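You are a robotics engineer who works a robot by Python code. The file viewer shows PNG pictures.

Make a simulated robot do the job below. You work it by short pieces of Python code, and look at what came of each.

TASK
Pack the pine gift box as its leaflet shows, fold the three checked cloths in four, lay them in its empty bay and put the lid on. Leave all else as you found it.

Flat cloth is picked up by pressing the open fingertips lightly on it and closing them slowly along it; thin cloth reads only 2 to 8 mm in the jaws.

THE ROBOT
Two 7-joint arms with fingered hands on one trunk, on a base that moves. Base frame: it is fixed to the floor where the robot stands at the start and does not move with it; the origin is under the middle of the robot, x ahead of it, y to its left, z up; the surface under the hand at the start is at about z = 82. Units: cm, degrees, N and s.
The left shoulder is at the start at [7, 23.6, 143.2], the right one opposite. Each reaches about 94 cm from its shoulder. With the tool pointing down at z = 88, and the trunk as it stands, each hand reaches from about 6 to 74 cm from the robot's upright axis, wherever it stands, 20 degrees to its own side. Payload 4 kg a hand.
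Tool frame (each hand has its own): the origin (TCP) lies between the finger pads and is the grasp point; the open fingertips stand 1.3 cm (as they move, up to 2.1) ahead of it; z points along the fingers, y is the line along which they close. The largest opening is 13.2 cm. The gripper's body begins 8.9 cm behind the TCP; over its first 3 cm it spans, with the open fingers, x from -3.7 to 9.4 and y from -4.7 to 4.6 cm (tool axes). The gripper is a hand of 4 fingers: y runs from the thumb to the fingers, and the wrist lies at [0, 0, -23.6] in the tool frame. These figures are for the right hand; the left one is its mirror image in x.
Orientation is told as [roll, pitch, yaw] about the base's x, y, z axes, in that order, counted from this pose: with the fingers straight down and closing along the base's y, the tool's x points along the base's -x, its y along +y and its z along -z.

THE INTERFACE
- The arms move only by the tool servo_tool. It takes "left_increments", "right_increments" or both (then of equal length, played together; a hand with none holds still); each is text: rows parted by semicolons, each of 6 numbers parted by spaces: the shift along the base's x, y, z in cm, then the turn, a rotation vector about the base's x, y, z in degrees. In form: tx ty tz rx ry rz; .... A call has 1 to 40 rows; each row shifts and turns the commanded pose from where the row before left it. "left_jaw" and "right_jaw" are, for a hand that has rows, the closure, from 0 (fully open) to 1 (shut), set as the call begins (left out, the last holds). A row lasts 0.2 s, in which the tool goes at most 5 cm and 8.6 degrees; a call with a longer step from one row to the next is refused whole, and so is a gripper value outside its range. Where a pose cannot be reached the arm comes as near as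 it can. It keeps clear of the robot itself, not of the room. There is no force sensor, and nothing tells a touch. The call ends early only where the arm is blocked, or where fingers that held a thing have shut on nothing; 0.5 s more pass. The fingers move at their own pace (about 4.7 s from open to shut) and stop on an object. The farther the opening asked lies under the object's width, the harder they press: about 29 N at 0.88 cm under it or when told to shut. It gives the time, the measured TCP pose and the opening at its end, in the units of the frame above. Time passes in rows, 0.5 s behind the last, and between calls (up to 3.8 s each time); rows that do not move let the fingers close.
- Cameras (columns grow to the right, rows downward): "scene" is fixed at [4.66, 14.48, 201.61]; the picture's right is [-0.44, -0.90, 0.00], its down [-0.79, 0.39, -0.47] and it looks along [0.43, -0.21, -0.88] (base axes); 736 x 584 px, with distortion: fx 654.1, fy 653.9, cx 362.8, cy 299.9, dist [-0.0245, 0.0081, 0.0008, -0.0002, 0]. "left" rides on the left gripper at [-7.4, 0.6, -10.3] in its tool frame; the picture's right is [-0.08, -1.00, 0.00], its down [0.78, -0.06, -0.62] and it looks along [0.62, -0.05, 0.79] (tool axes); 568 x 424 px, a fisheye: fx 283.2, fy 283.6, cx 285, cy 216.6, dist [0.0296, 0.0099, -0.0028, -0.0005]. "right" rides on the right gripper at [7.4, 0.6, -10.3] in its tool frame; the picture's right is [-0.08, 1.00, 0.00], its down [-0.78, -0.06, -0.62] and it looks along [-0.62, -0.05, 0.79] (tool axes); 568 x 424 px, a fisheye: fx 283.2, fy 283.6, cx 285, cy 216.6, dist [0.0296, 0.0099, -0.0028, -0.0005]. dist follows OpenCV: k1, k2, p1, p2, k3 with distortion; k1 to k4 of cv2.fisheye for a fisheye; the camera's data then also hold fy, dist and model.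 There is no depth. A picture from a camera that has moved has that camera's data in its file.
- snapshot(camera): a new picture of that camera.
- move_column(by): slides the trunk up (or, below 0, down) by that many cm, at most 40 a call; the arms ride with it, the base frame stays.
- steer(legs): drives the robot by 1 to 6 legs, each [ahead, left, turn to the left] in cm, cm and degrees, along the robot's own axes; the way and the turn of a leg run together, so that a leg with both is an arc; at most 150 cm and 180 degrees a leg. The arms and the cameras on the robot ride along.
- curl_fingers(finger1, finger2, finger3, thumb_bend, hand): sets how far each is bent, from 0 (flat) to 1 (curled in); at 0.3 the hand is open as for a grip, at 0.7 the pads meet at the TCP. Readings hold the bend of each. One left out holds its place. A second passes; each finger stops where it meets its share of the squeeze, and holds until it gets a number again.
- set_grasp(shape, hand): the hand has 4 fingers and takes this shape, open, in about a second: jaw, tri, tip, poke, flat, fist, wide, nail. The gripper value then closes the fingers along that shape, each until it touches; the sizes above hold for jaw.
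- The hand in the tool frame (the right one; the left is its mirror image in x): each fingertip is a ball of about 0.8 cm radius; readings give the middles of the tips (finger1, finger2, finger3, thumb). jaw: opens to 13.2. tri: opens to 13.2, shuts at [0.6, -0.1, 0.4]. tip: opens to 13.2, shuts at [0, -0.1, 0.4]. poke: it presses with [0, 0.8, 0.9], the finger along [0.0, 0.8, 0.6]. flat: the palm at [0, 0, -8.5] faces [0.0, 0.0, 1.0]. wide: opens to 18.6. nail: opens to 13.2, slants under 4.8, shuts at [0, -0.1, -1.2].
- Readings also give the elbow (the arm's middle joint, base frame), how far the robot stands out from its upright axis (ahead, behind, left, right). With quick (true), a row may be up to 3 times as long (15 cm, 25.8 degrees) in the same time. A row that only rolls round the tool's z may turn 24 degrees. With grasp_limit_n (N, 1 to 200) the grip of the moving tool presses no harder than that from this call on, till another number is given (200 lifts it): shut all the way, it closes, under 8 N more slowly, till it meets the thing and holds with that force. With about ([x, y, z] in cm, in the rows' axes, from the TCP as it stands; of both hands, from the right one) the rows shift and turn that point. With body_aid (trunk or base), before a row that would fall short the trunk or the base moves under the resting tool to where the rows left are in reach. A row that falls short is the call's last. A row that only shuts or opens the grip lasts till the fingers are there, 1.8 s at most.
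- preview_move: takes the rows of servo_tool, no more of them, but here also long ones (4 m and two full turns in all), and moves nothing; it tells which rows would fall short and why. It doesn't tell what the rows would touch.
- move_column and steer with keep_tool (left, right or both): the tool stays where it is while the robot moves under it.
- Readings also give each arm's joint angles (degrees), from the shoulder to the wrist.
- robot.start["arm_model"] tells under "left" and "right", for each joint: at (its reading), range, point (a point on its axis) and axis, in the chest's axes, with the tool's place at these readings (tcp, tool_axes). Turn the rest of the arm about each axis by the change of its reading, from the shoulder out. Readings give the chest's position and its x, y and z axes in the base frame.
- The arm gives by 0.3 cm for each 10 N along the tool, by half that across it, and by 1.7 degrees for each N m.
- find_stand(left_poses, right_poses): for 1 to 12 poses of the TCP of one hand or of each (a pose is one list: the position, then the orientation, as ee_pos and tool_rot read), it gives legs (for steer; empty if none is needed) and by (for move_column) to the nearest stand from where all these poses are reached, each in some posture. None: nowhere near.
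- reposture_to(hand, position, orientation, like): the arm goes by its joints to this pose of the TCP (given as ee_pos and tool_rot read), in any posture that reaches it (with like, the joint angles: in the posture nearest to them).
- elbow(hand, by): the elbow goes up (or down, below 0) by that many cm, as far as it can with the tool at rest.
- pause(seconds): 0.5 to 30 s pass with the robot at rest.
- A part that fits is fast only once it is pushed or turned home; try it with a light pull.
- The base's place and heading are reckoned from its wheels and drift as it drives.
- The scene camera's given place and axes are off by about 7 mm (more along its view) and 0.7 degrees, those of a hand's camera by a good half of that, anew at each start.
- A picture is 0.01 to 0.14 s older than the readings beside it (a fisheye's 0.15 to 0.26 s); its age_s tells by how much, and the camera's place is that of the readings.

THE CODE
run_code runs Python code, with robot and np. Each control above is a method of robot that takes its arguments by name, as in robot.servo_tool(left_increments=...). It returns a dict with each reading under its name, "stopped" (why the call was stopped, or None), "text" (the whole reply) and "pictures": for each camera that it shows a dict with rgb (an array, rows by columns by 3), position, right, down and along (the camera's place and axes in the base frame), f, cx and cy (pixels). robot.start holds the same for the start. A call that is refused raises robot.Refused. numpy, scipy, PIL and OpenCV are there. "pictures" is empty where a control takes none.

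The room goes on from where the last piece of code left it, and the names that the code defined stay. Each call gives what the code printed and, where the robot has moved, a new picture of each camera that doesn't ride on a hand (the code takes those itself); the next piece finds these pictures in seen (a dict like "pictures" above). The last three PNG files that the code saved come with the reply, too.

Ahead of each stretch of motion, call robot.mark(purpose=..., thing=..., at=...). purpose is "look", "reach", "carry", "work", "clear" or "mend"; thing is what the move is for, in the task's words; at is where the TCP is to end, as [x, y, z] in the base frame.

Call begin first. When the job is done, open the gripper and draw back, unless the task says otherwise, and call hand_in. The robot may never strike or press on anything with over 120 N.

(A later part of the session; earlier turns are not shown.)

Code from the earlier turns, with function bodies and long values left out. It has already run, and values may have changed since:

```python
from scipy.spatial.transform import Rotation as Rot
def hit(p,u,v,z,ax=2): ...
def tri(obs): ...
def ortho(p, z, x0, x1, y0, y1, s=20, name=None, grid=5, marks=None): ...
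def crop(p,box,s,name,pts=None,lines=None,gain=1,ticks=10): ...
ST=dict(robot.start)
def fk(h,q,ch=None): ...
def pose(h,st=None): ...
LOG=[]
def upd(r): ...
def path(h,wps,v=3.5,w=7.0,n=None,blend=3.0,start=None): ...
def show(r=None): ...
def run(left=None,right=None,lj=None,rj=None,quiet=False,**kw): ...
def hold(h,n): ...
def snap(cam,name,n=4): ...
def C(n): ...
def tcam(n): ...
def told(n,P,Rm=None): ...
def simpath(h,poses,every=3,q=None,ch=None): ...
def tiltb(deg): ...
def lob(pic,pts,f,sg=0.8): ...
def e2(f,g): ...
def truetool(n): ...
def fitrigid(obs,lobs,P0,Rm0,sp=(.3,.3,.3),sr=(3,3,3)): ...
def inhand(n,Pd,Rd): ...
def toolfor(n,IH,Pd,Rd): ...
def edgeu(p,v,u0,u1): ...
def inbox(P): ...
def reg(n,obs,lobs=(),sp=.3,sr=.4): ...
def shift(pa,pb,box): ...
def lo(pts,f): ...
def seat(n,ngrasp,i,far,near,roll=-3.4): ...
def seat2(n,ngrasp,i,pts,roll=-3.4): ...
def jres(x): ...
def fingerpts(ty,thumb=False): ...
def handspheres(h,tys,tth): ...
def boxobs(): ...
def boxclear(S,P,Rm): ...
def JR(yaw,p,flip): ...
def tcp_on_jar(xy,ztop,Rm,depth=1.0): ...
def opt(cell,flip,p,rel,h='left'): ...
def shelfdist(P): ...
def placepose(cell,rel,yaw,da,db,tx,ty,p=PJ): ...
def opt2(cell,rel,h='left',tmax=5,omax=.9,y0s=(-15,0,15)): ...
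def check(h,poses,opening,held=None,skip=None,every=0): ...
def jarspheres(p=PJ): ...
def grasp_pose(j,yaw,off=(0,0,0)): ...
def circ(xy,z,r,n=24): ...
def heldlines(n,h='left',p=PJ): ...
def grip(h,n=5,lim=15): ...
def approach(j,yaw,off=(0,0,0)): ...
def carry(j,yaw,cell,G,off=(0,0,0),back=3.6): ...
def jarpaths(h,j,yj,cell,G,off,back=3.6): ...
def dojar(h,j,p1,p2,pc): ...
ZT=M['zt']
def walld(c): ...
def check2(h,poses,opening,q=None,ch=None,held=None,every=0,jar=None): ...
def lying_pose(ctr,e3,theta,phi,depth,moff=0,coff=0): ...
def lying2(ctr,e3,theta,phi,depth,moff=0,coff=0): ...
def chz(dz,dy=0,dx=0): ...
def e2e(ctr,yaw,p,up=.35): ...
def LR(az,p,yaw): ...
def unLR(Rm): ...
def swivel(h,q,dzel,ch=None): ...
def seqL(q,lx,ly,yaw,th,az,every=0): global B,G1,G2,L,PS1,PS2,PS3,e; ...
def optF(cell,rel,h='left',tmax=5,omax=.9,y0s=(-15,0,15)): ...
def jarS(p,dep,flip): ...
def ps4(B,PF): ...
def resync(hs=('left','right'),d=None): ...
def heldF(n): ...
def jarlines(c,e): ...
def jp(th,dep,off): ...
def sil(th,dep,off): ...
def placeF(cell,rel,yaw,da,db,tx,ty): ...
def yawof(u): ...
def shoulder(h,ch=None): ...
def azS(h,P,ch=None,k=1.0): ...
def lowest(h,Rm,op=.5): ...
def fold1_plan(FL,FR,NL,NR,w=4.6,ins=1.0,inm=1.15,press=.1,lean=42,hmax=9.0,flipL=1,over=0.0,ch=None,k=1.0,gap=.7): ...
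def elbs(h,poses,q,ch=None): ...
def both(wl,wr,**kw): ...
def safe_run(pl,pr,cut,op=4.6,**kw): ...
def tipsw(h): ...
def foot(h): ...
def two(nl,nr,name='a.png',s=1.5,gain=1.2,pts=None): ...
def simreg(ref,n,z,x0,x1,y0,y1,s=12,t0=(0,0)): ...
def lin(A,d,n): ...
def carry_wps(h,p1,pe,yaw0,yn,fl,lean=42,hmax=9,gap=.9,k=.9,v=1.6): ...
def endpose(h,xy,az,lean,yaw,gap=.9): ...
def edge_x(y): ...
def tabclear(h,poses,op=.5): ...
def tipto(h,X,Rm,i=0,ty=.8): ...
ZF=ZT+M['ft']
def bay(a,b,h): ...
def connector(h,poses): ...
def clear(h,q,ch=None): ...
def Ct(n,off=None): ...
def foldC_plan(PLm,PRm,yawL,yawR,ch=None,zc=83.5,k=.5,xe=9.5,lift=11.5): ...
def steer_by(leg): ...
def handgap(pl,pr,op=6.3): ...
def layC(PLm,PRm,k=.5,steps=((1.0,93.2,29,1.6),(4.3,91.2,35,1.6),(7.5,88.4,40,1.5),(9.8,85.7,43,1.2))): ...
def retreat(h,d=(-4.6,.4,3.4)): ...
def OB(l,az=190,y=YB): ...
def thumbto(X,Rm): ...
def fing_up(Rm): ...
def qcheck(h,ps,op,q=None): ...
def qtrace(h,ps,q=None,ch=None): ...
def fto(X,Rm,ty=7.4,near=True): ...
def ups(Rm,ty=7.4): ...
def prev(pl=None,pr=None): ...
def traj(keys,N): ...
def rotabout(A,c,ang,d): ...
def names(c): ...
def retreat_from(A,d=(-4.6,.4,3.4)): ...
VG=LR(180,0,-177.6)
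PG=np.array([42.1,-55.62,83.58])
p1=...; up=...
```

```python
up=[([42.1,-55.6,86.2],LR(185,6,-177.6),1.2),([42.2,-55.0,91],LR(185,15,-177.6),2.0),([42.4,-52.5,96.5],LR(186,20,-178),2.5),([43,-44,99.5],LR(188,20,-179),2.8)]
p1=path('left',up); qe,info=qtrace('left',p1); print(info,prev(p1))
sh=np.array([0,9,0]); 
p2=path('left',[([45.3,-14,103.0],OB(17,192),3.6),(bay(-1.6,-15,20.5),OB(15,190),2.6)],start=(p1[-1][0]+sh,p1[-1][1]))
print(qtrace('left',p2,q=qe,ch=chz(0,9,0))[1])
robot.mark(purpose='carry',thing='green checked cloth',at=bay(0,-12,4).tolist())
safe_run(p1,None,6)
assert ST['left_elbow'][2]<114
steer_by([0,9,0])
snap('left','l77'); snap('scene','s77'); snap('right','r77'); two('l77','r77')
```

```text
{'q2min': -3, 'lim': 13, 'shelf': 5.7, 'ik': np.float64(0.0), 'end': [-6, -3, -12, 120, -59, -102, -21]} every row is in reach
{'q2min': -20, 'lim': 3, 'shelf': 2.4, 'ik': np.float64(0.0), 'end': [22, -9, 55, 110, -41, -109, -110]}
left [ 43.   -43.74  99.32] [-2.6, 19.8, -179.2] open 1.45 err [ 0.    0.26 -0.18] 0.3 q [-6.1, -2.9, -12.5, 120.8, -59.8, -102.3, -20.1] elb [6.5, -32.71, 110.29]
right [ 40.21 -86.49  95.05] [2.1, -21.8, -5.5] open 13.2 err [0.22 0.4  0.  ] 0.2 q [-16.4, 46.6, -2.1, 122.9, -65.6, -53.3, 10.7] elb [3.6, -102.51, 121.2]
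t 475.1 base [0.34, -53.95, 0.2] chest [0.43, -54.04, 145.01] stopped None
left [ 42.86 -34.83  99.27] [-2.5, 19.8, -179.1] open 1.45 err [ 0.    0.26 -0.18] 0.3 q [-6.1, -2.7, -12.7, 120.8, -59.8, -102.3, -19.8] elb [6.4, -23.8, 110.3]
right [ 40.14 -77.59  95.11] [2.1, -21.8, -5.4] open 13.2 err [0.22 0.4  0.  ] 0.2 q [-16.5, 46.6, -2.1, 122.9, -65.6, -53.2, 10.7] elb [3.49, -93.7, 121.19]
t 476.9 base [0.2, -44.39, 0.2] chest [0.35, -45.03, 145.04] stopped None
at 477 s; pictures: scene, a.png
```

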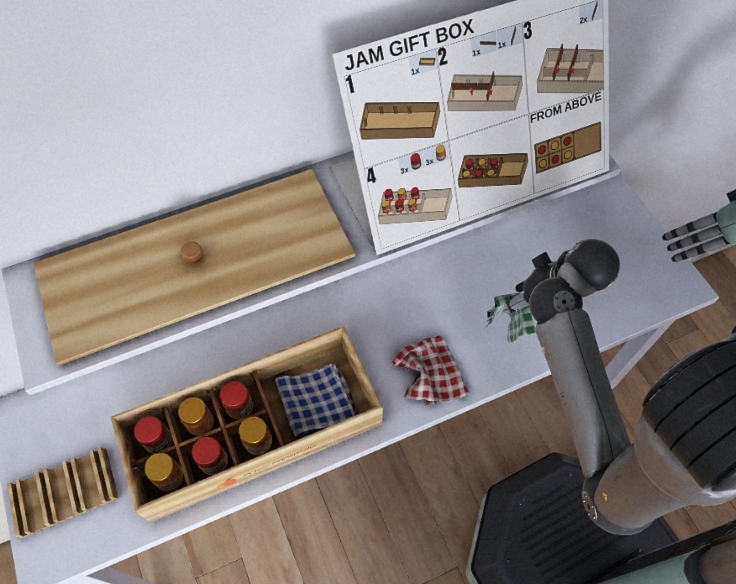

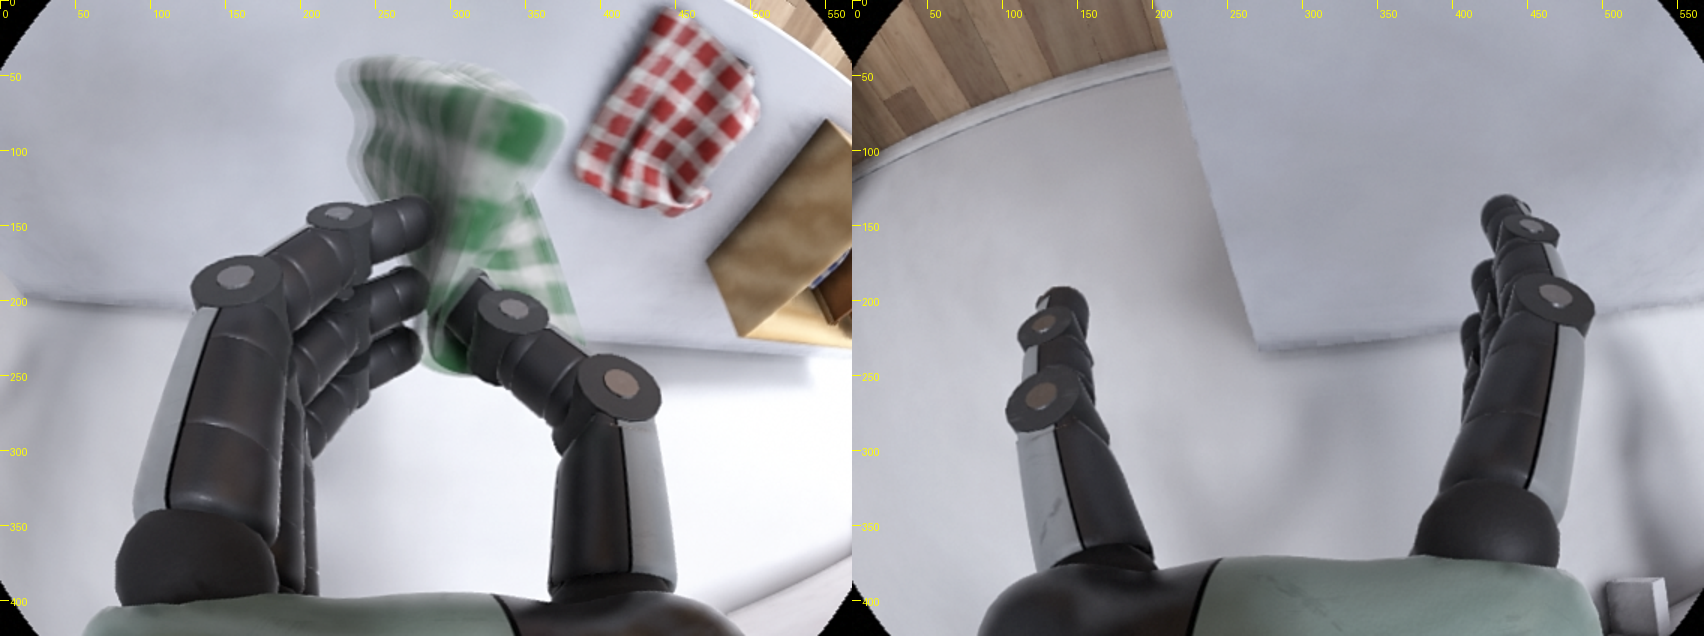

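```python
res=[]
for az in (185,200,215,230):
  for l in (18,24,30,36):
    for az2,l2 in ((190,15),(205,18),(220,20),(200,25)):
        p2=path('left',[([44.3,-22,102.0],LR(az,l,-181),3.6),(bay(-1.6,-15,20.5),OB(l2,az2),3.0)])
        qe,info=qtrace('left',p2); res.append((info['q2min'],az,l,az2,l2,info))
res.sort(key=lambda r:-r[0])
for r in res[:14]: print(r)
```

```text
(-2, 185, 36, 190, 15, {'q2min': -2, 'lim': 0, 'shelf': 2.4, 'ik': np.float64(0.0), 'end': [10, 64, -8, 104, -84, -30, 10]})
(-2, 185, 36, 200, 25, {'q2min': -2, 'lim': 0, 'shelf': 4.0, 'ik': np.float64(0.0), 'end': [-4, 52, 10, 112, -84, -47, 2]})
(-6, 230, 30, 220, 20, {'q2min': -6, 'lim': 3, 'shelf': 2.4, 'ik': np.float64(0.0), 'end': [14, -5, 46, 112, -54, -104, -90]})
(-6, 230, 36, 220, 20, {'q2min': -6, 'lim': 2, 'shelf': 2.4, 'ik': np.float64(0.0), 'end': [14, -5, 47, 112, -55, -104, -89]})
(-7, 230, 24, 220, 20, {'q2min': -7, 'lim': 3, 'shelf': 2.4, 'ik': np.float64(0.0), 'end': [13, -5, 46, 113, -52, -103, -91]})
(-8, 215, 30, 220, 20, {'q2min': -8, 'lim': 10, 'shelf': 2.4, 'ik': np.float64(0.0), 'end': [14, -5, 47, 112, -54, -104, -90]})
(-8, 215, 36, 220, 20, {'q2min': -8, 'lim': 11, 'shelf': 2.4, 'ik': np.float64(0.0), 'end': [15, -6, 48, 112, -56, -104, -89]})
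(-9, 215, 24, 220, 20, {'q2min': -9, 'lim': 9, 'shelf': 2.4, 'ik': np.float64(0.0), 'end': [13, -5, 46, 113, -52, -103, -91]})
(-9, 230, 18, 220, 20, {'q2min': -9, 'lim': 1, 'shelf': 2.4, 'ik': np.float64(0.0), 'end': [13, -5, 45, 113, -51, -103, -91]})
(-11, 200, 30, 220, 20, {'q2min': -11, 'lim': 11, 'shelf': 2.4, 'ik': np.float64(0.0), 'end': [14, -5, 47, 112, -54, -104, -90]})
(-11, 200, 36, 220, 20, {'q2min': -11, 'lim': 11, 'shelf': 2.4, 'ik': np.float64(0.0), 'end': [16, -6, 49, 112, -59, -104, -88]})
(-11, 215, 18, 220, 20, {'q2min': -11, 'lim': 6, 'shelf': 2.4, 'ik': np.float64(0.0), 'end': [13, -5, 45, 113, -51, -103, -92]})
(-11, 230, 24, 205, 18, {'q2min': -11, 'lim': 3, 'shelf': 2.6, 'ik': np.float64(0.0), 'end': [18, -9, 53, 112, -49, -105, -101]})
(-11, 230, 30, 205, 18, {'q2min': -11, 'lim': 3, 'shelf': 2.6, 'ik': np.float64(0.0), 'end': [19, -9, 54, 112, -50, -105, -100]})
at 477 s; pictures: none, as the robot has not moved
```

```python
from scipy.optimize import least_squares
def manifold(h,q,js=4,vals=range(-80,81,10),ch=None,pose_=None):
    P,Rm=pose_ or fk(h,q,ch)[:2]; out={}
    for seq in ([v for v in vals if v>=q[js]],[v for v in vals if v<q[js]][::-1]):
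        x=q.copy()
        for v in seq:
            def f(x):
                p,r,pt,_=fk(h,x,ch); return np.r_[p-P,Rot.from_matrix(r@Rm.T).as_rotvec()*30,(x[js]-v)*.3]
            s=least_squares(f,x,max_nfev=60); x=s.x; out[v]=(x.copy(),fk(h,x,ch)[2][3],s.cost)
    return dict(sorted(out.items()))
qL=np.array(ST['left_joint angles'])
for v,(x,e,c) in manifold('left',qL).items(): print(v,np.round(x),np.round(e,1),round(c,3))
```

```text
-80 [  -6.  -13.   -4.  119.  -80. -106.  -13.] [  6.6 -29.8 111.2] 0.0
-70 [  -6.   -8.   -8.  120.  -70. -104.  -16.] [  6.3 -26.8 110.6] 0.0
-60 [  -6.   -3.  -13.  121.  -60. -102.  -20.] [  6.3 -24.  110.3] 0.0
-50 [  -6.    2.  -17.  122.  -50. -101.  -24.] [  6.4 -21.5 110.2] 0.0
-40 [  -5.    6.  -21.  122.  -40. -100.  -28.] [  6.7 -19.3 110.3] 0.0
-30 [ -4.  10. -25. 123. -30. -99. -33.] [  7.1 -17.2 110.5] 0.0
-20 [ -3.  13. -29. 123. -20. -99. -38.] [  7.8 -15.3 110.8] 0.0
-10 [ -1.  16. -34. 123. -10. -98. -43.] [  8.6 -13.6 111.2] 0.0
0 [  1.  19. -38. 123.   0. -98. -47.] [  9.7 -12.2 111.7] 0.0
10 [  3.  22. -43. 123.  10. -98. -52.] [ 10.9 -10.9 112.2] 0.0
20 [  6.  24. -48. 123.  20. -99. -57.] [ 12.4  -9.7 112.8] 0.0
30 [  9.  26. -54. 123.  30. -99. -62.] [ 14.   -8.8 113.5] 0.0
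40 [  13.   27.  -60.  122.   40. -100.  -66.] [ 15.9  -8.1 114.3] 0.0
50 [  18.   28.  -66.  122.   50. -101.  -71.] [ 17.9  -7.6 115.2] 0.0
60 [  23.   29.  -72.  121.   60. -102.  -75.] [ 20.1  -7.2 116.2] 0.0
70 [  29.   30.  -79.  120.   70. -104.  -79.] [ 22.5  -7.1 117.5] 0.0
80 [  35.   29.  -87.  119.   80. -106.  -82.] [ 25.2  -7.2 119.2] 0.0
at 477 s; pictures: none, as the robot has not moved
```

```python
r=upd(robot.elbow(hand='left',by=2.3)); LOG.append(r['text']); show(); print([l for l in r['text'].split('\n') if ':' not in l[:32]])
p2=path('left',[([45.3,-14,103.0],OB(17,192),3.6),(bay(-1.6,-15,20.5),OB(15,190),2.6)])
print(qtrace('left',p2)[1])
snap('left','l77'); snap('scene','s77')
crop(C('l77'),(150,0,450,300),3,'a.png',ticks=20,gain=1.2); crop(C('s77'),(460,250,580,370),8,'b.png',ticks=10,gain=1.3)
```

```text
left [ 42.93 -34.97  99.3 ] [-2.6, 19.9, -179.1] open 1.45 err [ 0.07  0.12 -0.15] 0.3 q [4.0, 22.3, -44.8, 123.2, 13.4, -98.5, -53.9] elb [11.51, -10.41, 112.28]
right [ 40.16 -77.74  95.04] [2.1, -21.8, -5.5] open 13.2 err [ 0.24  0.25 -0.07] 0.2 q [-16.5, 46.6, -2.0, 122.9, -65.6, -53.2, 10.7] elb [3.5, -93.79, 121.21]
t 479.2 base [0.2, -44.43, 0.2] chest [0.4, -45.2, 145.0] stopped None
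[]
{'q2min': 4, 'lim': 8, 'shelf': 2.4, 'ik': np.float64(0.0), 'end': [8, 5, 29, 111, 19, -107, -141]}
at 480 s; pictures: scene, a.png, b.png
```

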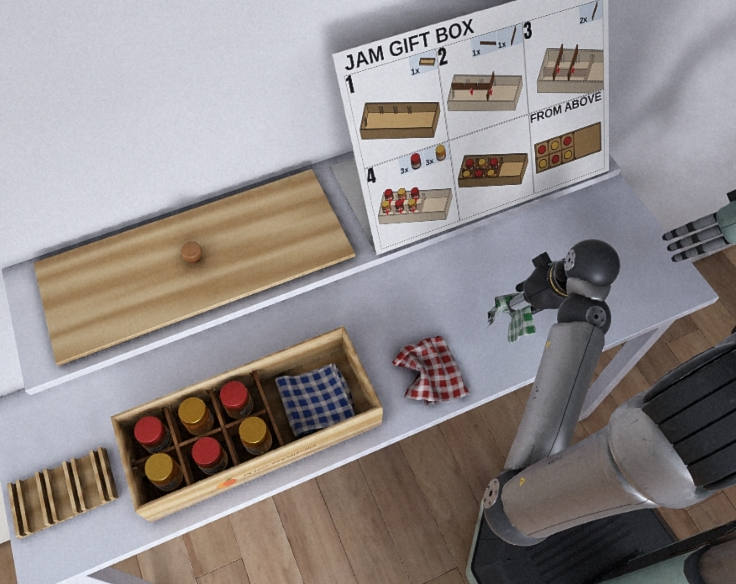

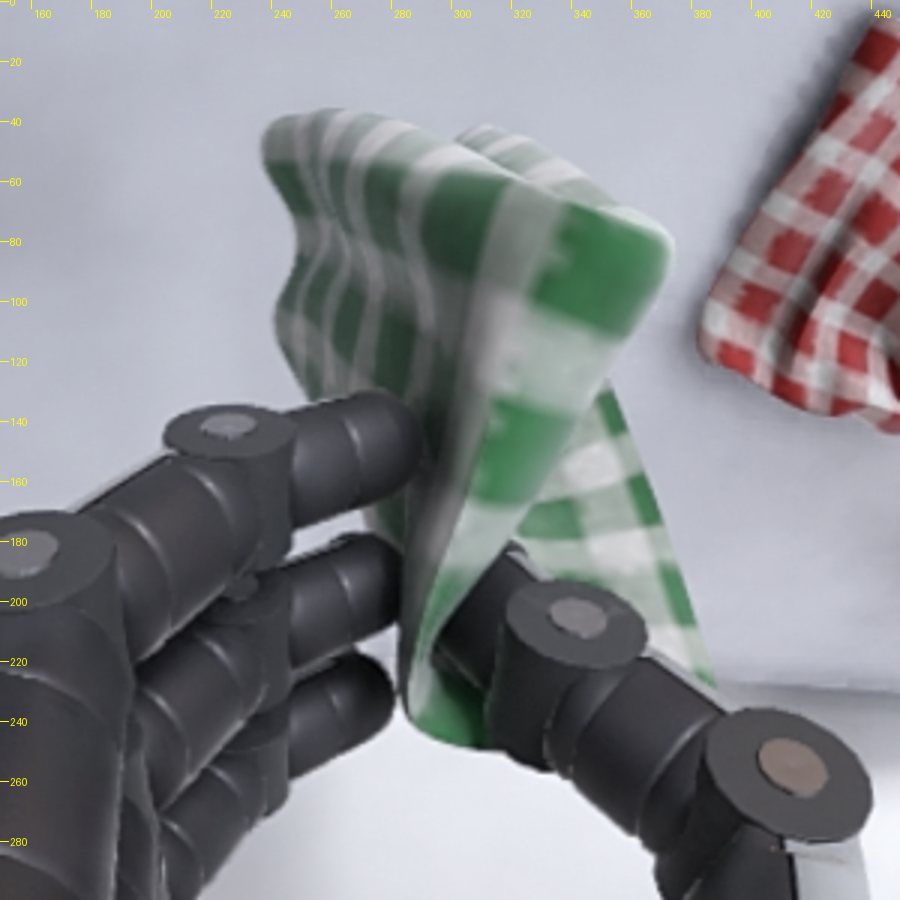

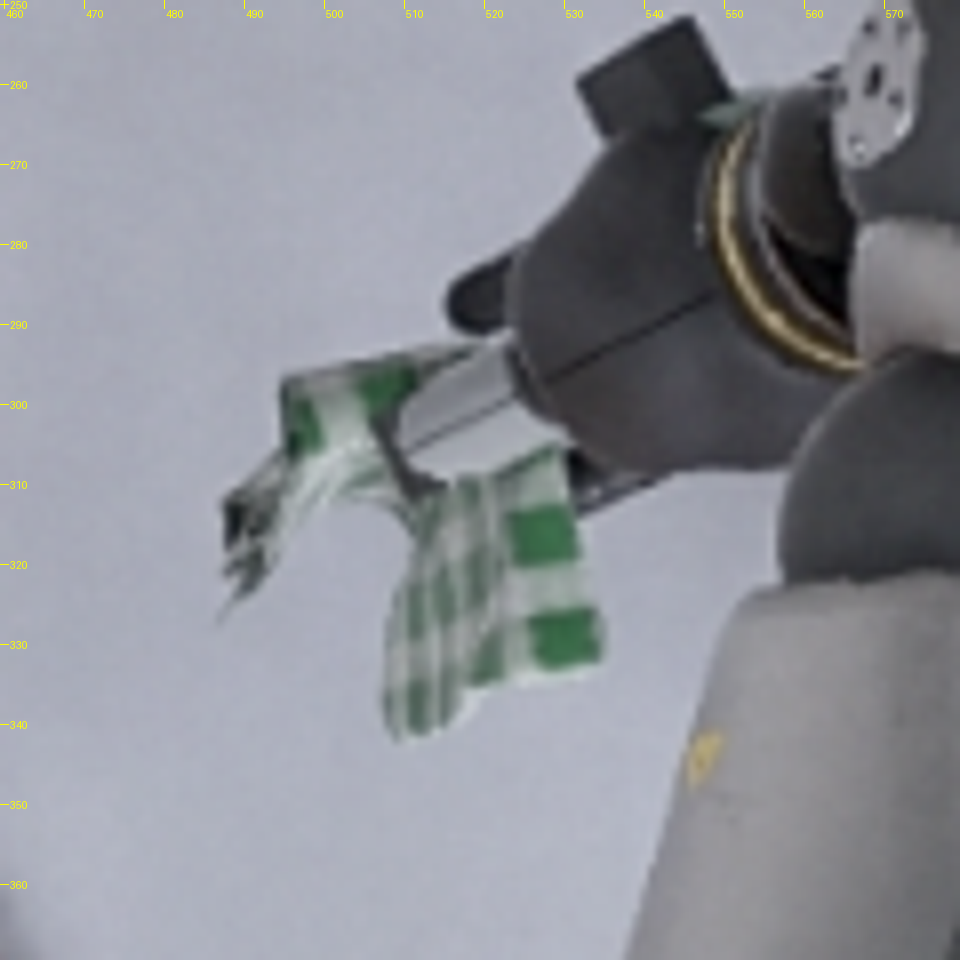

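```python
Pt=pose('left')[0]
for nm,a_,b_ in (('near ridge end',(533,331),(371,82)),('left half near corner',(510,340),(311,44)),('far ridge end',(495,298),(388,228)),('far bottom',(487,326),(352,127))):
    X,e=tri([(C('s77'),*a_),(C('l77'),*b_)]); print(nm,np.round(X-Pt,1),e)
for z in (-9,-10): print(np.round(hit(C('l77'),240,46,Pt[2]+z)-Pt,1),np.round(hit(C('l77'),243,108,Pt[2]+z)-Pt,1),np.round(hit(C('l77'),352,127,Pt[2]+z)-Pt,1))
```

```text
near ridge end [-6.1  1.5  0. ] [0.07, 0.07]
left half near corner [ -2.2   1.4 -11. ] [0.04, 0.04]
far ridge end [1.8 4.7 0.8] [0.64, 0.64]
far bottom [ 1.6  4.8 -7.7] [0.34, 0.34]
[-2.6 -3.1 -9. ] [ 2.1 -2.8 -9. ] [ 3.   5.2 -9. ]
[ -2.2  -3.2 -10. ] [  2.8  -2.9 -10. ] [  3.8   5.6 -10. ]
at 480 s; pictures: none, as the robot has not moved
```

```python
w=[([45.0,-16,103.2],OB(17,192),3.6),(bay(-2.2,-12.5,20.3),OB(15,195),2.8),(bay(-1.2,-10.8,16.5),OB(13,210),1.8),(bay(-.3,-10.2,13.2),OB(11,222),1.5)]
p2=path('left',w); check2('left',p2,1.4,every=3); print(prev(p2))
```

```text
0 [ 42.92 -34.54  99.56] [  3.  22. -43. 123.  14. -98. -57.] block {'shelf': 6.4, 'box': 26.4, 'wall': 25.7, 'table': 15.2, 'lim': 16.6, 'jars': 45.5}
3 [ 43.8  -26.66 101.11] [  -6.   18.  -24.  127.   17. -100.  -79.] block {'shelf': 5.1, 'box': 20.8, 'wall': 25.4, 'table': 16.8, 'lim': 15.3, 'jars': 38.6}
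6 [ 44.9  -16.62 102.91] [  -7.   10.   -3.  127.   19. -103. -106.] block {'shelf': 3.8, 'box': 14.1, 'wall': 25.0, 'table': 18.6, 'lim': 11.6, 'jars': 30.5}
9 [ 45.6   -8.14 103.25] [  -3.    5.   13.  122.   21. -105. -125.] block {'shelf': 3.4, 'box': 11.0, 'wall': 24.8, 'table': 19.0, 'lim': 9.7, 'jars': 23.8}
12 [ 46.22   0.02 103.3 ] [   4.    5.   26.  114.   20. -106. -138.] block {'shelf': 3.1, 'box': 10.8, 'wall': 24.7, 'table': 19.1, 'lim': 9.0, 'jars': 17.4}
15 [ 47.17   5.4  101.23] [   8.    7.   30.  105.   19. -103. -142.] block {'shelf': 2.8, 'box': 9.3, 'wall': 24.1, 'table': 17.1, 'lim': 12.3, 'jars': 12.4}
18 [48.34  6.55 97.14] [   9.   10.   27.   96.   19.  -97. -140.] block {'shelf': 3.0, 'box': 6.7, 'wall': 22.9, 'table': 13.1, 'lim': 17.6, 'jars': 8.8}
20 [48.59  6.7  96.23] [  10.   10.   26.   94.   19.  -96. -139.] fl {'shelf': 3.5, 'box': 6.3, 'wall': 22.7, 'table': 12.2, 'lim': 18.7, 'jars': 8.1}
{'shelf': (2.1, 16), 'box': (6.3, 20), 'wall': (22.7, 19), 'table': (12.2, 20), 'jars': (8.1, 20), 'ik': (0.0, 20), 'q6': (106, 13), 'lim': (9.0, 12)}
every row is in reach
at 480 s; pictures: scene
```

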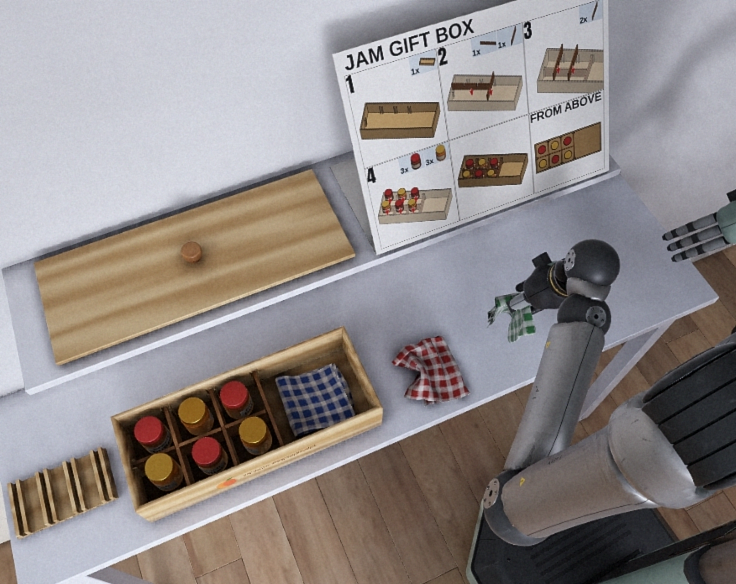

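```python
safe_run(p2,None,10)
snap('left','l78',2); snap('scene','s78',2); snap('left','l78'); snap('scene','s78')
crop(C('l78'),(100,0,500,330),3,'a.png',ticks=20,gain=1.2)
crop(C('s78'),(240,300,410,460),6,'b.png',ticks=10,gain=1.2)
```

```text
left [48.58  6.86 96.03] [-8.0, 7.5, 176.2] open 1.45 err [-0.01  0.16 -0.2 ] 0.3 q [8.9, 10.1, 26.0, 94.2, 19.4, -96.4, -139.4] elb [15.13, -14.0, 112.0]
right [ 40.15 -77.69  95.08] [2.1, -21.8, -5.5] open 13.2 err [ 0.23  0.3  -0.03] 0.2 q [-16.6, 46.6, -2.0, 122.9, -65.5, -53.2, 10.6] elb [3.5, -93.79, 121.21]
t 485.0 base [0.2, -44.43, 0.2] chest [0.41, -45.13, 145.04] stopped None
at 486 s; pictures: scene, a.png, b.png
```

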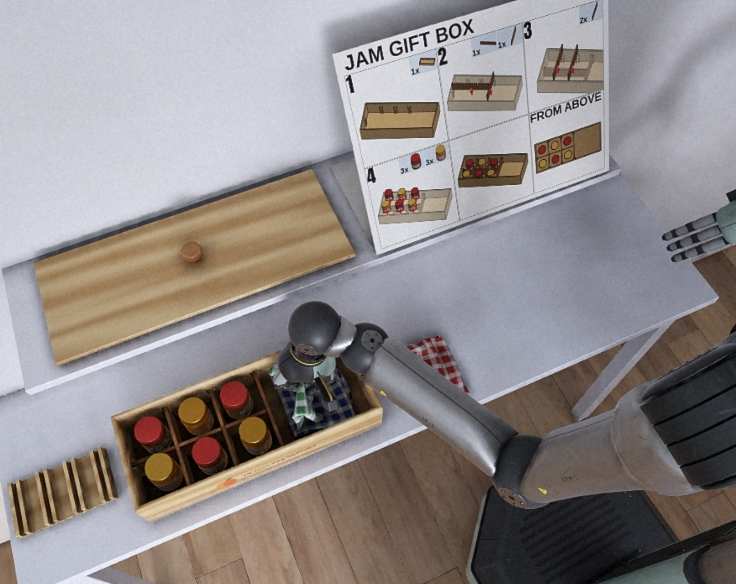

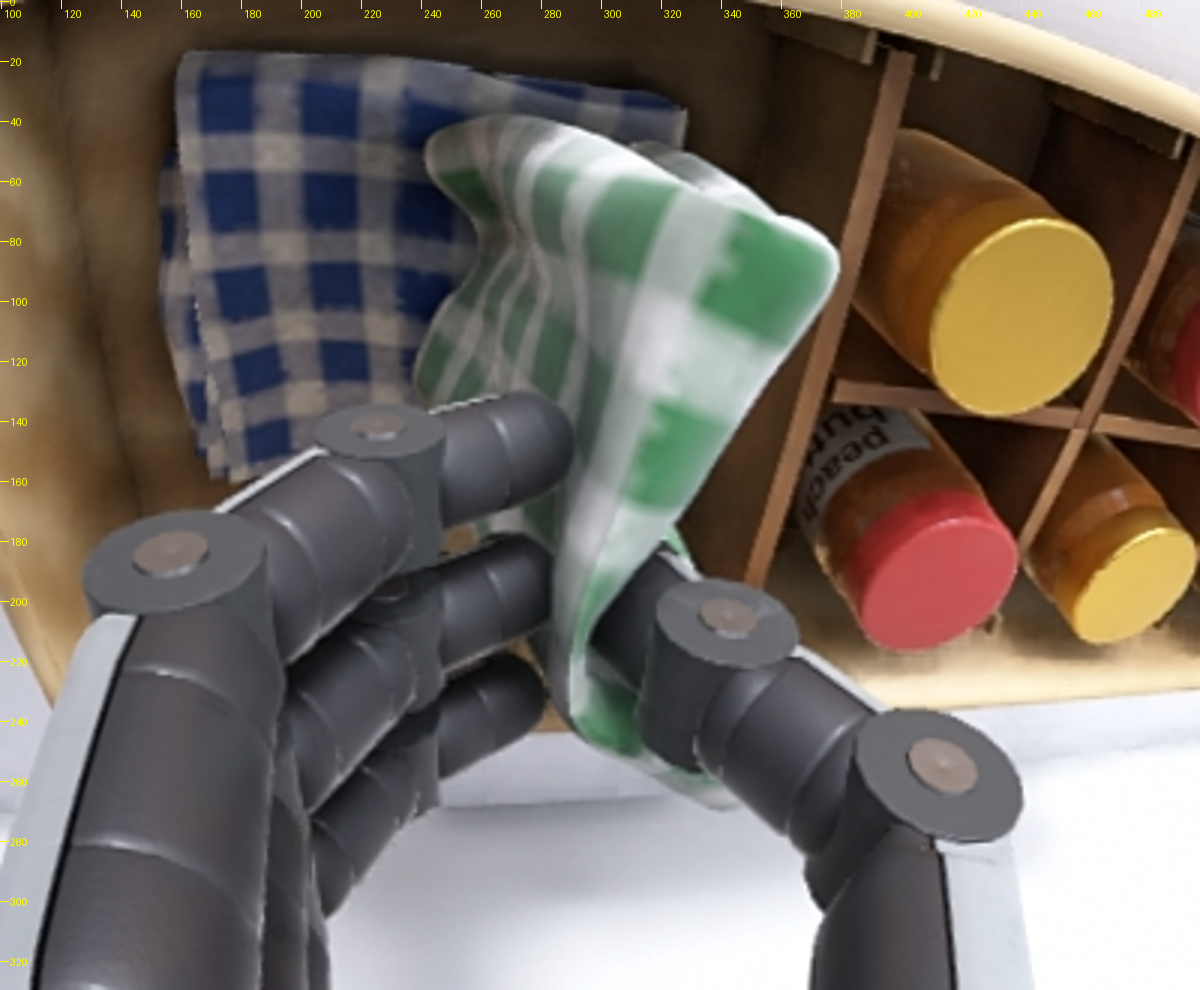

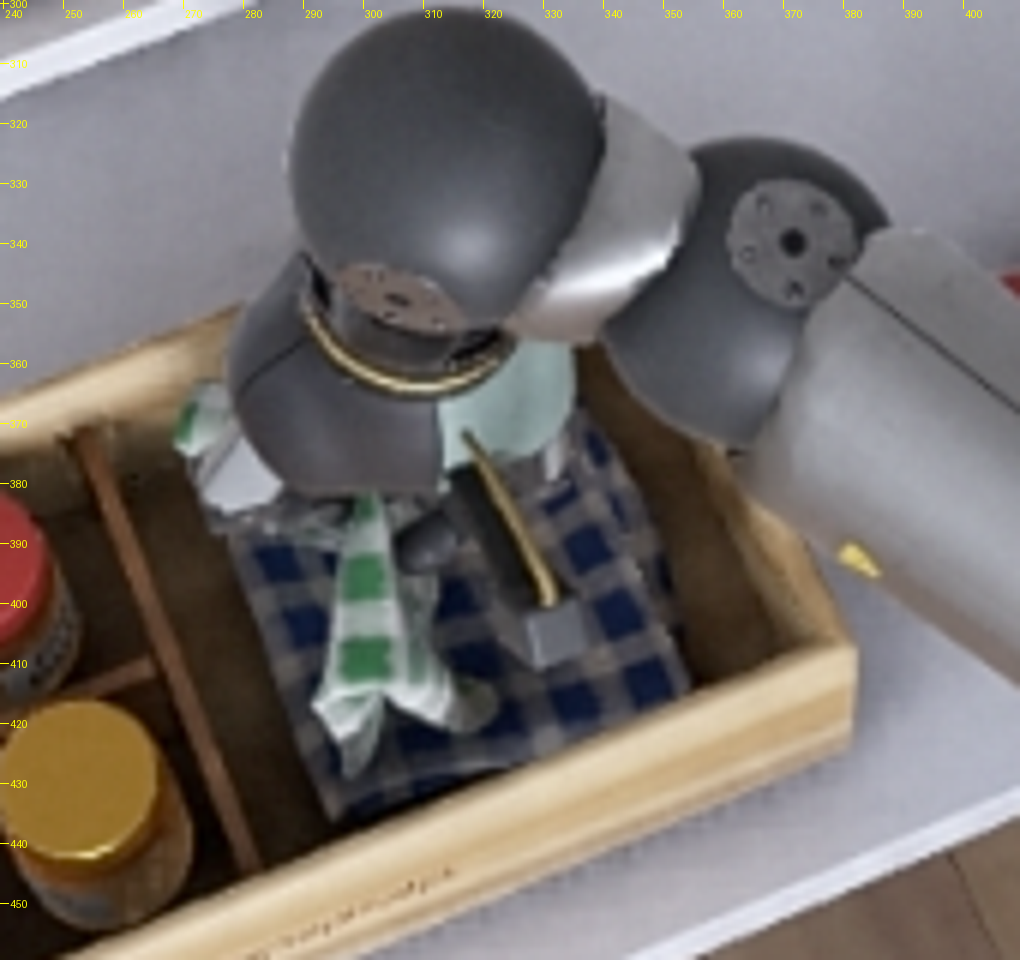

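```python
Pt=pose('left')[0]
for nm,a_,b_ in (('right near corner',(320,417),(244,52)),('left near corner',(298,426),(318,50)),('far ridge end',(272,366),(342,266))):
    X,e=tri([(C('s78'),*a_),(C('l78'),*b_)]); print(nm,np.round(inbox(X)-inbox(Pt),1),e)
w=[(bay(-.1,-16,13.2),OB(10,190),2.0),(bay(.2,-19.7,12.4),OB(11,155),1.4),(bay(.2,-19.7,10.9),OB(11,155),.9),(bay(.2,-15.8,9.5),OB(9,165),1.2),(bay(.2,-12.8,7.6),OB(8,185),1.2),(bay(.2,-10.6,5.2),OB(9,215),1.2),(bay(.2,-9.5,3.9),OB(11,230),1.0)]
p=path('left',w,blend=2); check2('left',p,1.4,every=3); print(len(p),prev(p))
```

```text
right near corner [ -3.2  -2.1 -12.7] [0.19, 0.19]
left near corner [-4.6  2.4 -8.3] [0.15, 0.15]
far ridge end [3.7 2.9 1.3] [0.05, 0.05]
0 [48.58  6.24 96.23] [   9.   10.   26.   94.   19.  -97. -139.] fl {'shelf': 3.5, 'box': 6.3, 'wall': 22.6, 'table': 12.2, 'lim': 18.4, 'jars': 8.5}
3 [48.48  1.17 96.17] [   8.    5.   26.   98.   20.  -99. -140.] block {'shelf': 3.8, 'box': 5.2, 'wall': 22.5, 'table': 12.2, 'lim': 15.8, 'jars': 12.2}
6 [48.54 -2.53 95.23] [  10.   -0.   29.   99.   20. -101. -142.] fl {'shelf': 4.0, 'box': 2.7, 'wall': 22.2, 'table': 11.4, 'lim': 14.1, 'jars': 13.9}
9 [48.63 -1.36 93.41] [  10.   -0.   30.   95.   20.  -98. -143.] j6 {'shelf': 4.0, 'box': 1.7, 'wall': 22.2, 'table': 9.6, 'lim': 16.9, 'jars': 12.0}
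12 [48.81  1.8  92.07] [  12.    2.   32.   90.   19.  -95. -144.] j6 {'shelf': 3.5, 'box': 2.8, 'wall': 22.2, 'table': 8.2, 'lim': 19.9, 'jars': 9.0}
15 [48.97  4.57 90.07] [  13.    5.   32.   84.   19.  -90. -144.] j6 {'shelf': 3.4, 'box': 4.4, 'wall': 22.2, 'table': 6.2, 'lim': 25.0, 'jars': 6.1}
18 [49.1   6.78 87.63] [  12.    7.   29.   79.   19.  -83. -143.] j6 {'shelf': 4.1, 'box': 2.4, 'wall': 22.1, 'table': 3.6, 'lim': 29.1, 'jars': 3.6}
20 [49.13  7.37 86.93] [  12.    7.   28.   78.   20.  -81. -142.] j6 {'shelf': 4.5, 'box': 1.7, 'wall': 22.1, 'table': 2.9, 'lim': 29.7, 'jars': 3.0}
{'shelf': (3.4, 13), 'box': (1.4, 8), 'wall': (22.1, 17), 'table': (2.9, 20), 'jars': (3.0, 20), 'ik': (0.0, 20), 'q6': (101, 6), 'lim': (14.1, 6)}
21 every row is in reach
at 486 s; pictures: scene
```

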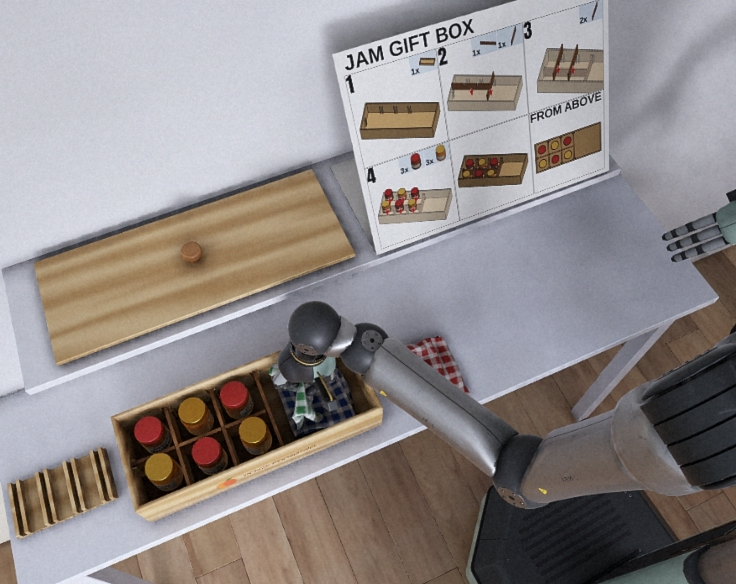

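```python
w[0]=(bay(-.1,-15.5,13.9),OB(10,190),2.0); w[1]=(bay(.2,-19.7,13.0),OB(11,155),1.5)
p=path('left',w,blend=2); print(qcheck('left',p,1.4)[1])
safe_run(p,None,9)
snap('left','l79'); snap('scene','s79')
crop(C('l79'),(0,0,568,424),2,'a.png',ticks=20,gain=1.3)
crop(C('s79'),(240,300,410,460),6,'b.png',ticks=10,gain=1.3)
```

```text
{'shelf': (3.2, 3), 'box': (1.5, 9), 'wall': (22.1, 17), 'table': (2.9, 20), 'jars': (3.0, 20), 'ik': (0.0, 20), 'q6': (102, 6), 'lim': (13.0, 5)}
left [49.13  7.48 86.77] [-9.1, 6.6, 176.3] open 1.45 err [-0.    0.11 -0.16] 0.3 q [11.3, 7.0, 28.2, 78.6, 21.1, -80.7, -143.4] elb [16.49, -15.81, 112.0]
right [ 40.13 -77.7   95.08] [2.1, -21.8, -5.5] open 13.2 err [ 0.21  0.29 -0.03] 0.2 q [-16.7, 46.6, -2.0, 122.9, -65.4, -53.2, 10.5] elb [3.41, -93.8, 121.21]
t 490.8 base [0.2, -44.43, 0.2] chest [0.4, -45.14, 145.07] stopped None
at 491 s; pictures: scene, a.png, b.png
```

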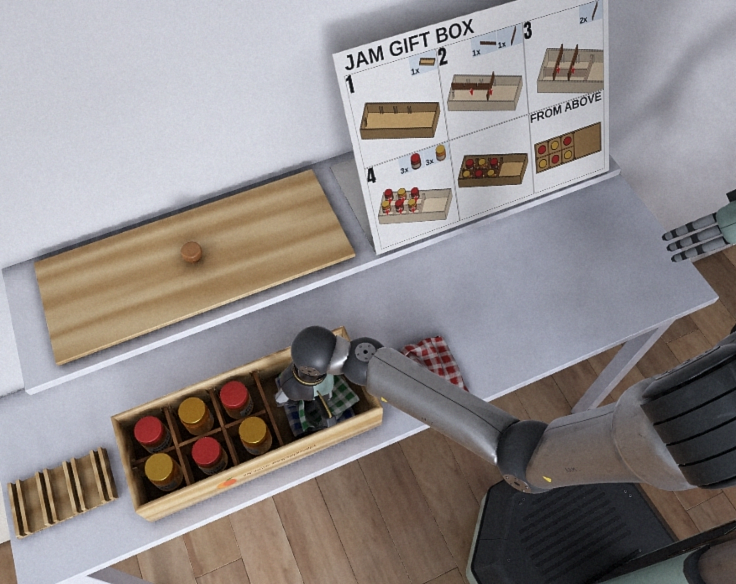

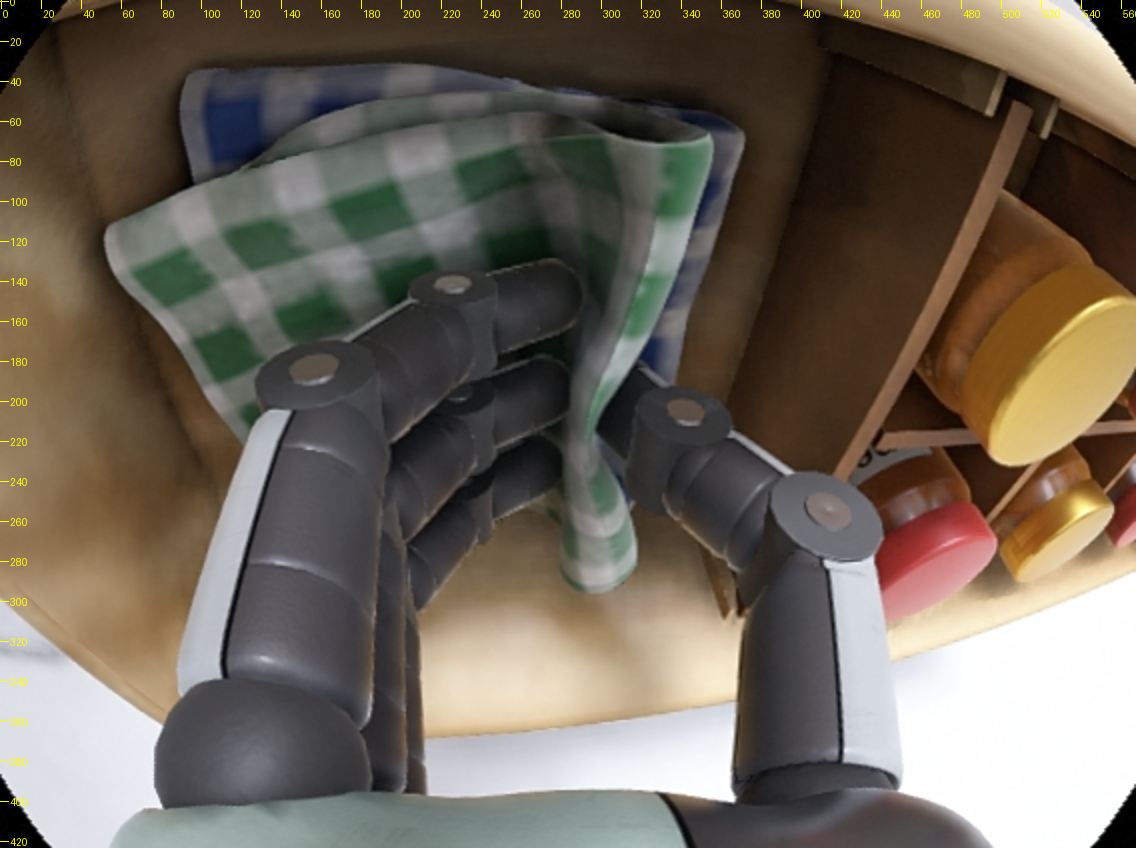

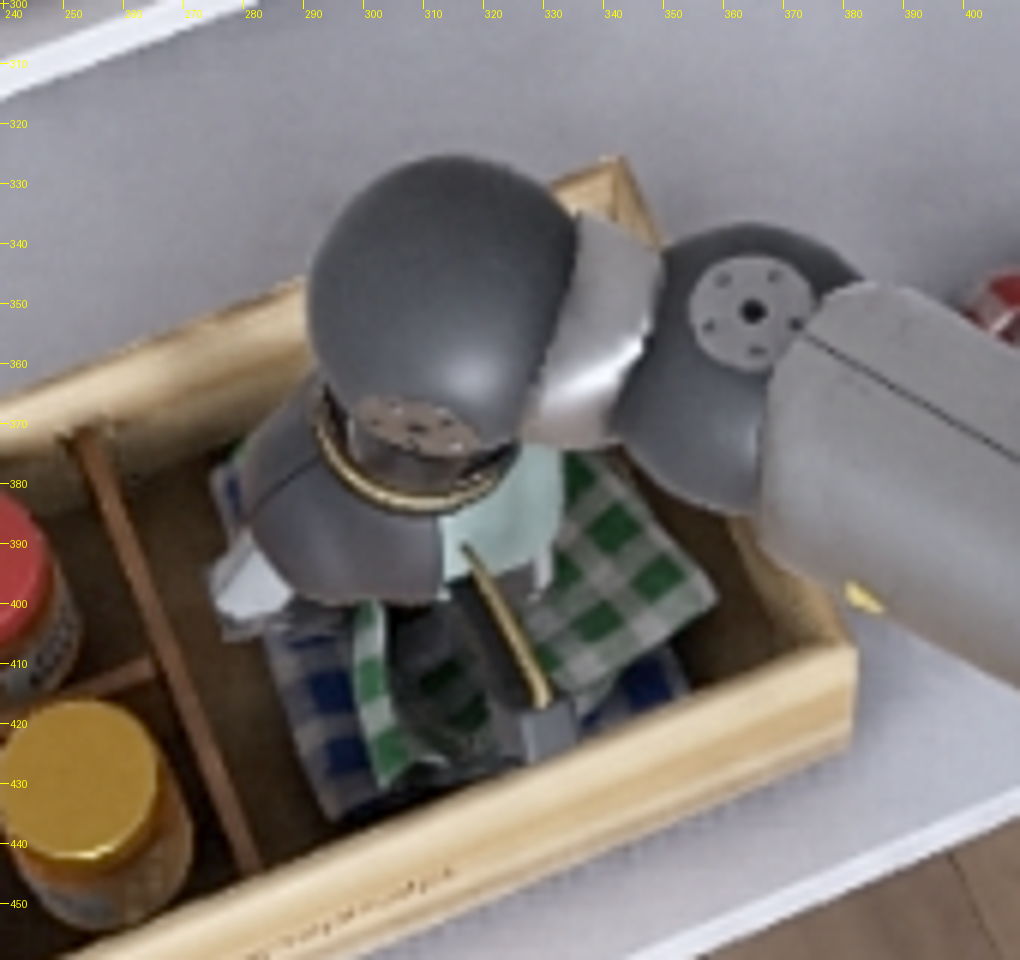

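```python
robot.mark(purpose='clear',thing='green checked cloth',at=bay(-.3,-13.5,10).tolist())
p=path('left',[(bay(.1,-9.1,3.4),OB(12,232),.5)],blend=2)
run(left=p,quiet=True)
p=hold('left',3)+path('left',[(bay(0,-9.5,7.2),OB(11,225),1.3),(bay(-.5,-13,10.5),OB(10,205),2.0)],blend=2)
print(qcheck('left',p,3.2)[1])
run(left=p,lj=.76)
snap('left','l80'); snap('scene','s80')
crop(C('l80'),(100,0,450,280),3.5,'a.png',ticks=20,gain=1.4)
crop(C('s80'),(240,300,410,460),6,'b.png',ticks=10,gain=1.3)
```

```text
{'shelf': (3.6, 6), 'box': (0.8, 0), 'wall': (22.2, 0), 'table': (2.2, 0), 'jars': (2.5, 0), 'ik': (0.0, 10), 'q6': (94, 10), 'lim': (21.2, 10)}
left [48.23  4.05 93.4 ] [-5.0, 8.8, 176.3] open 3.26 err [-0.    0.14 -0.13] 0.2 q [8.2, 5.3, 27.7, 94.0, 20.8, -93.7, -142.3] elb [14.7, -16.79, 111.41]
right [ 40.15 -77.71  95.07] [2.1, -21.8, -5.5] open 13.2 err [ 0.23  0.28 -0.04] 0.2 q [-16.6, 46.6, -2.0, 122.9, -65.4, -53.2, 10.5] elb [3.49, -93.79, 121.19]
t 495.2 base [0.2, -44.43, 0.2] chest [0.4, -45.16, 145.07] stopped None
at 495 s; pictures: scene, a.png, b.png
```

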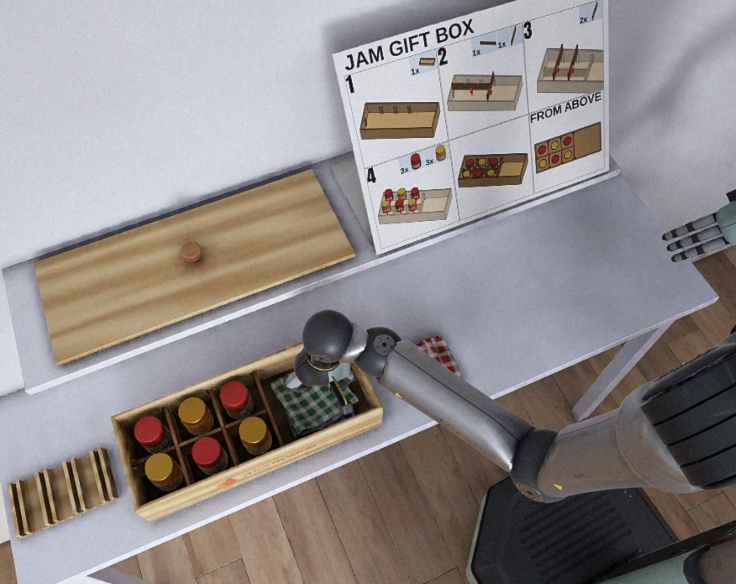

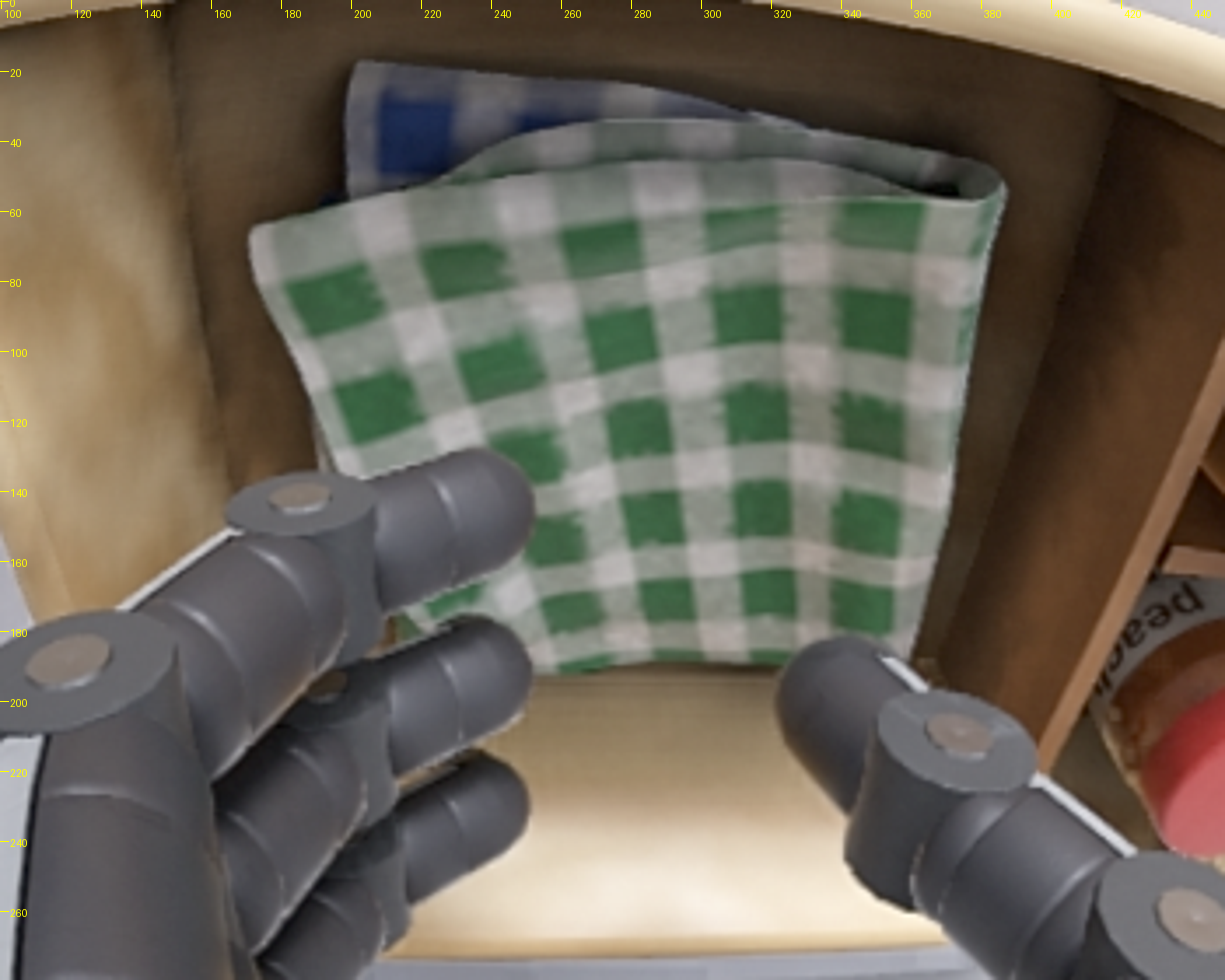

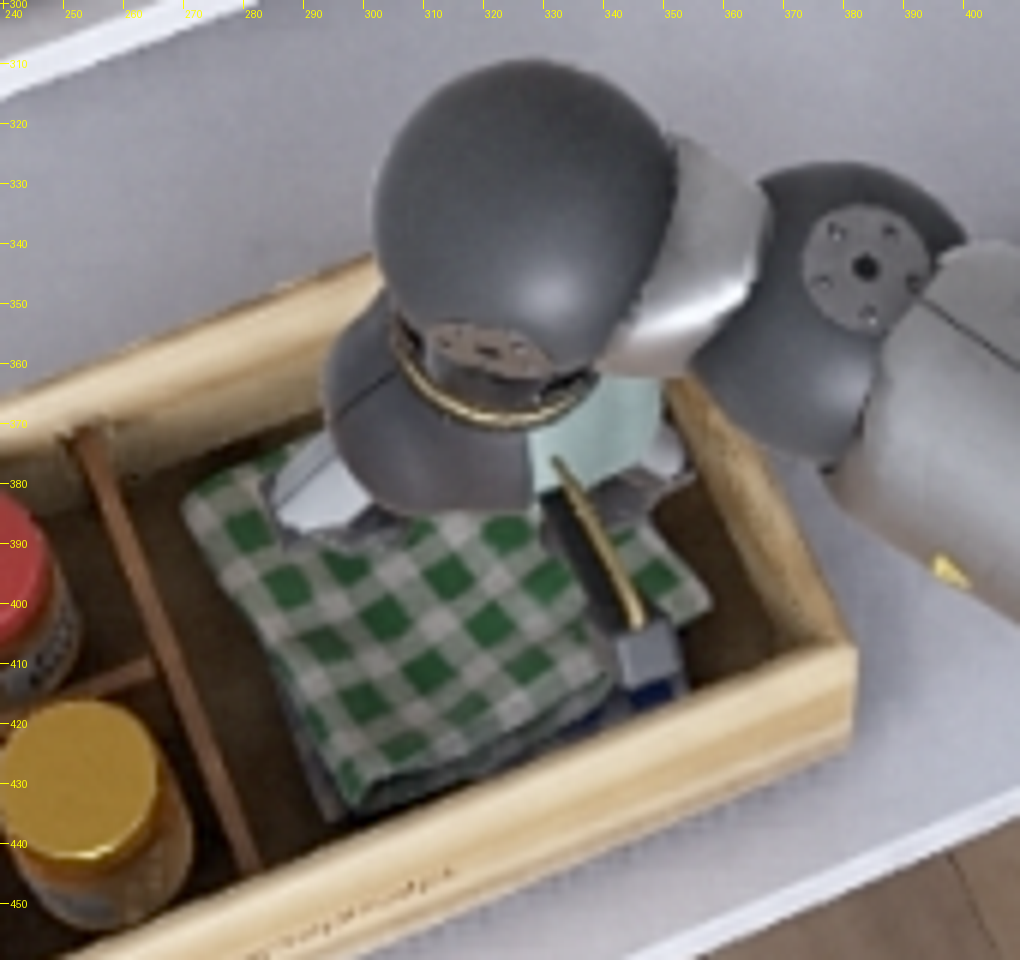

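```python
ortho(C('l80'),ZF+2,38,60,-8,16,45,'a.png',grid=2)
crop(C('s77'),(380,325,480,415),11,'b.png',ticks=10,gain=1.3)
crop(C('l77'),(370,0,530,155),7,'c.png',ticks=10,gain=1.3)
```

```text
at 495 s; pictures: a.png, b.png, c.png
```

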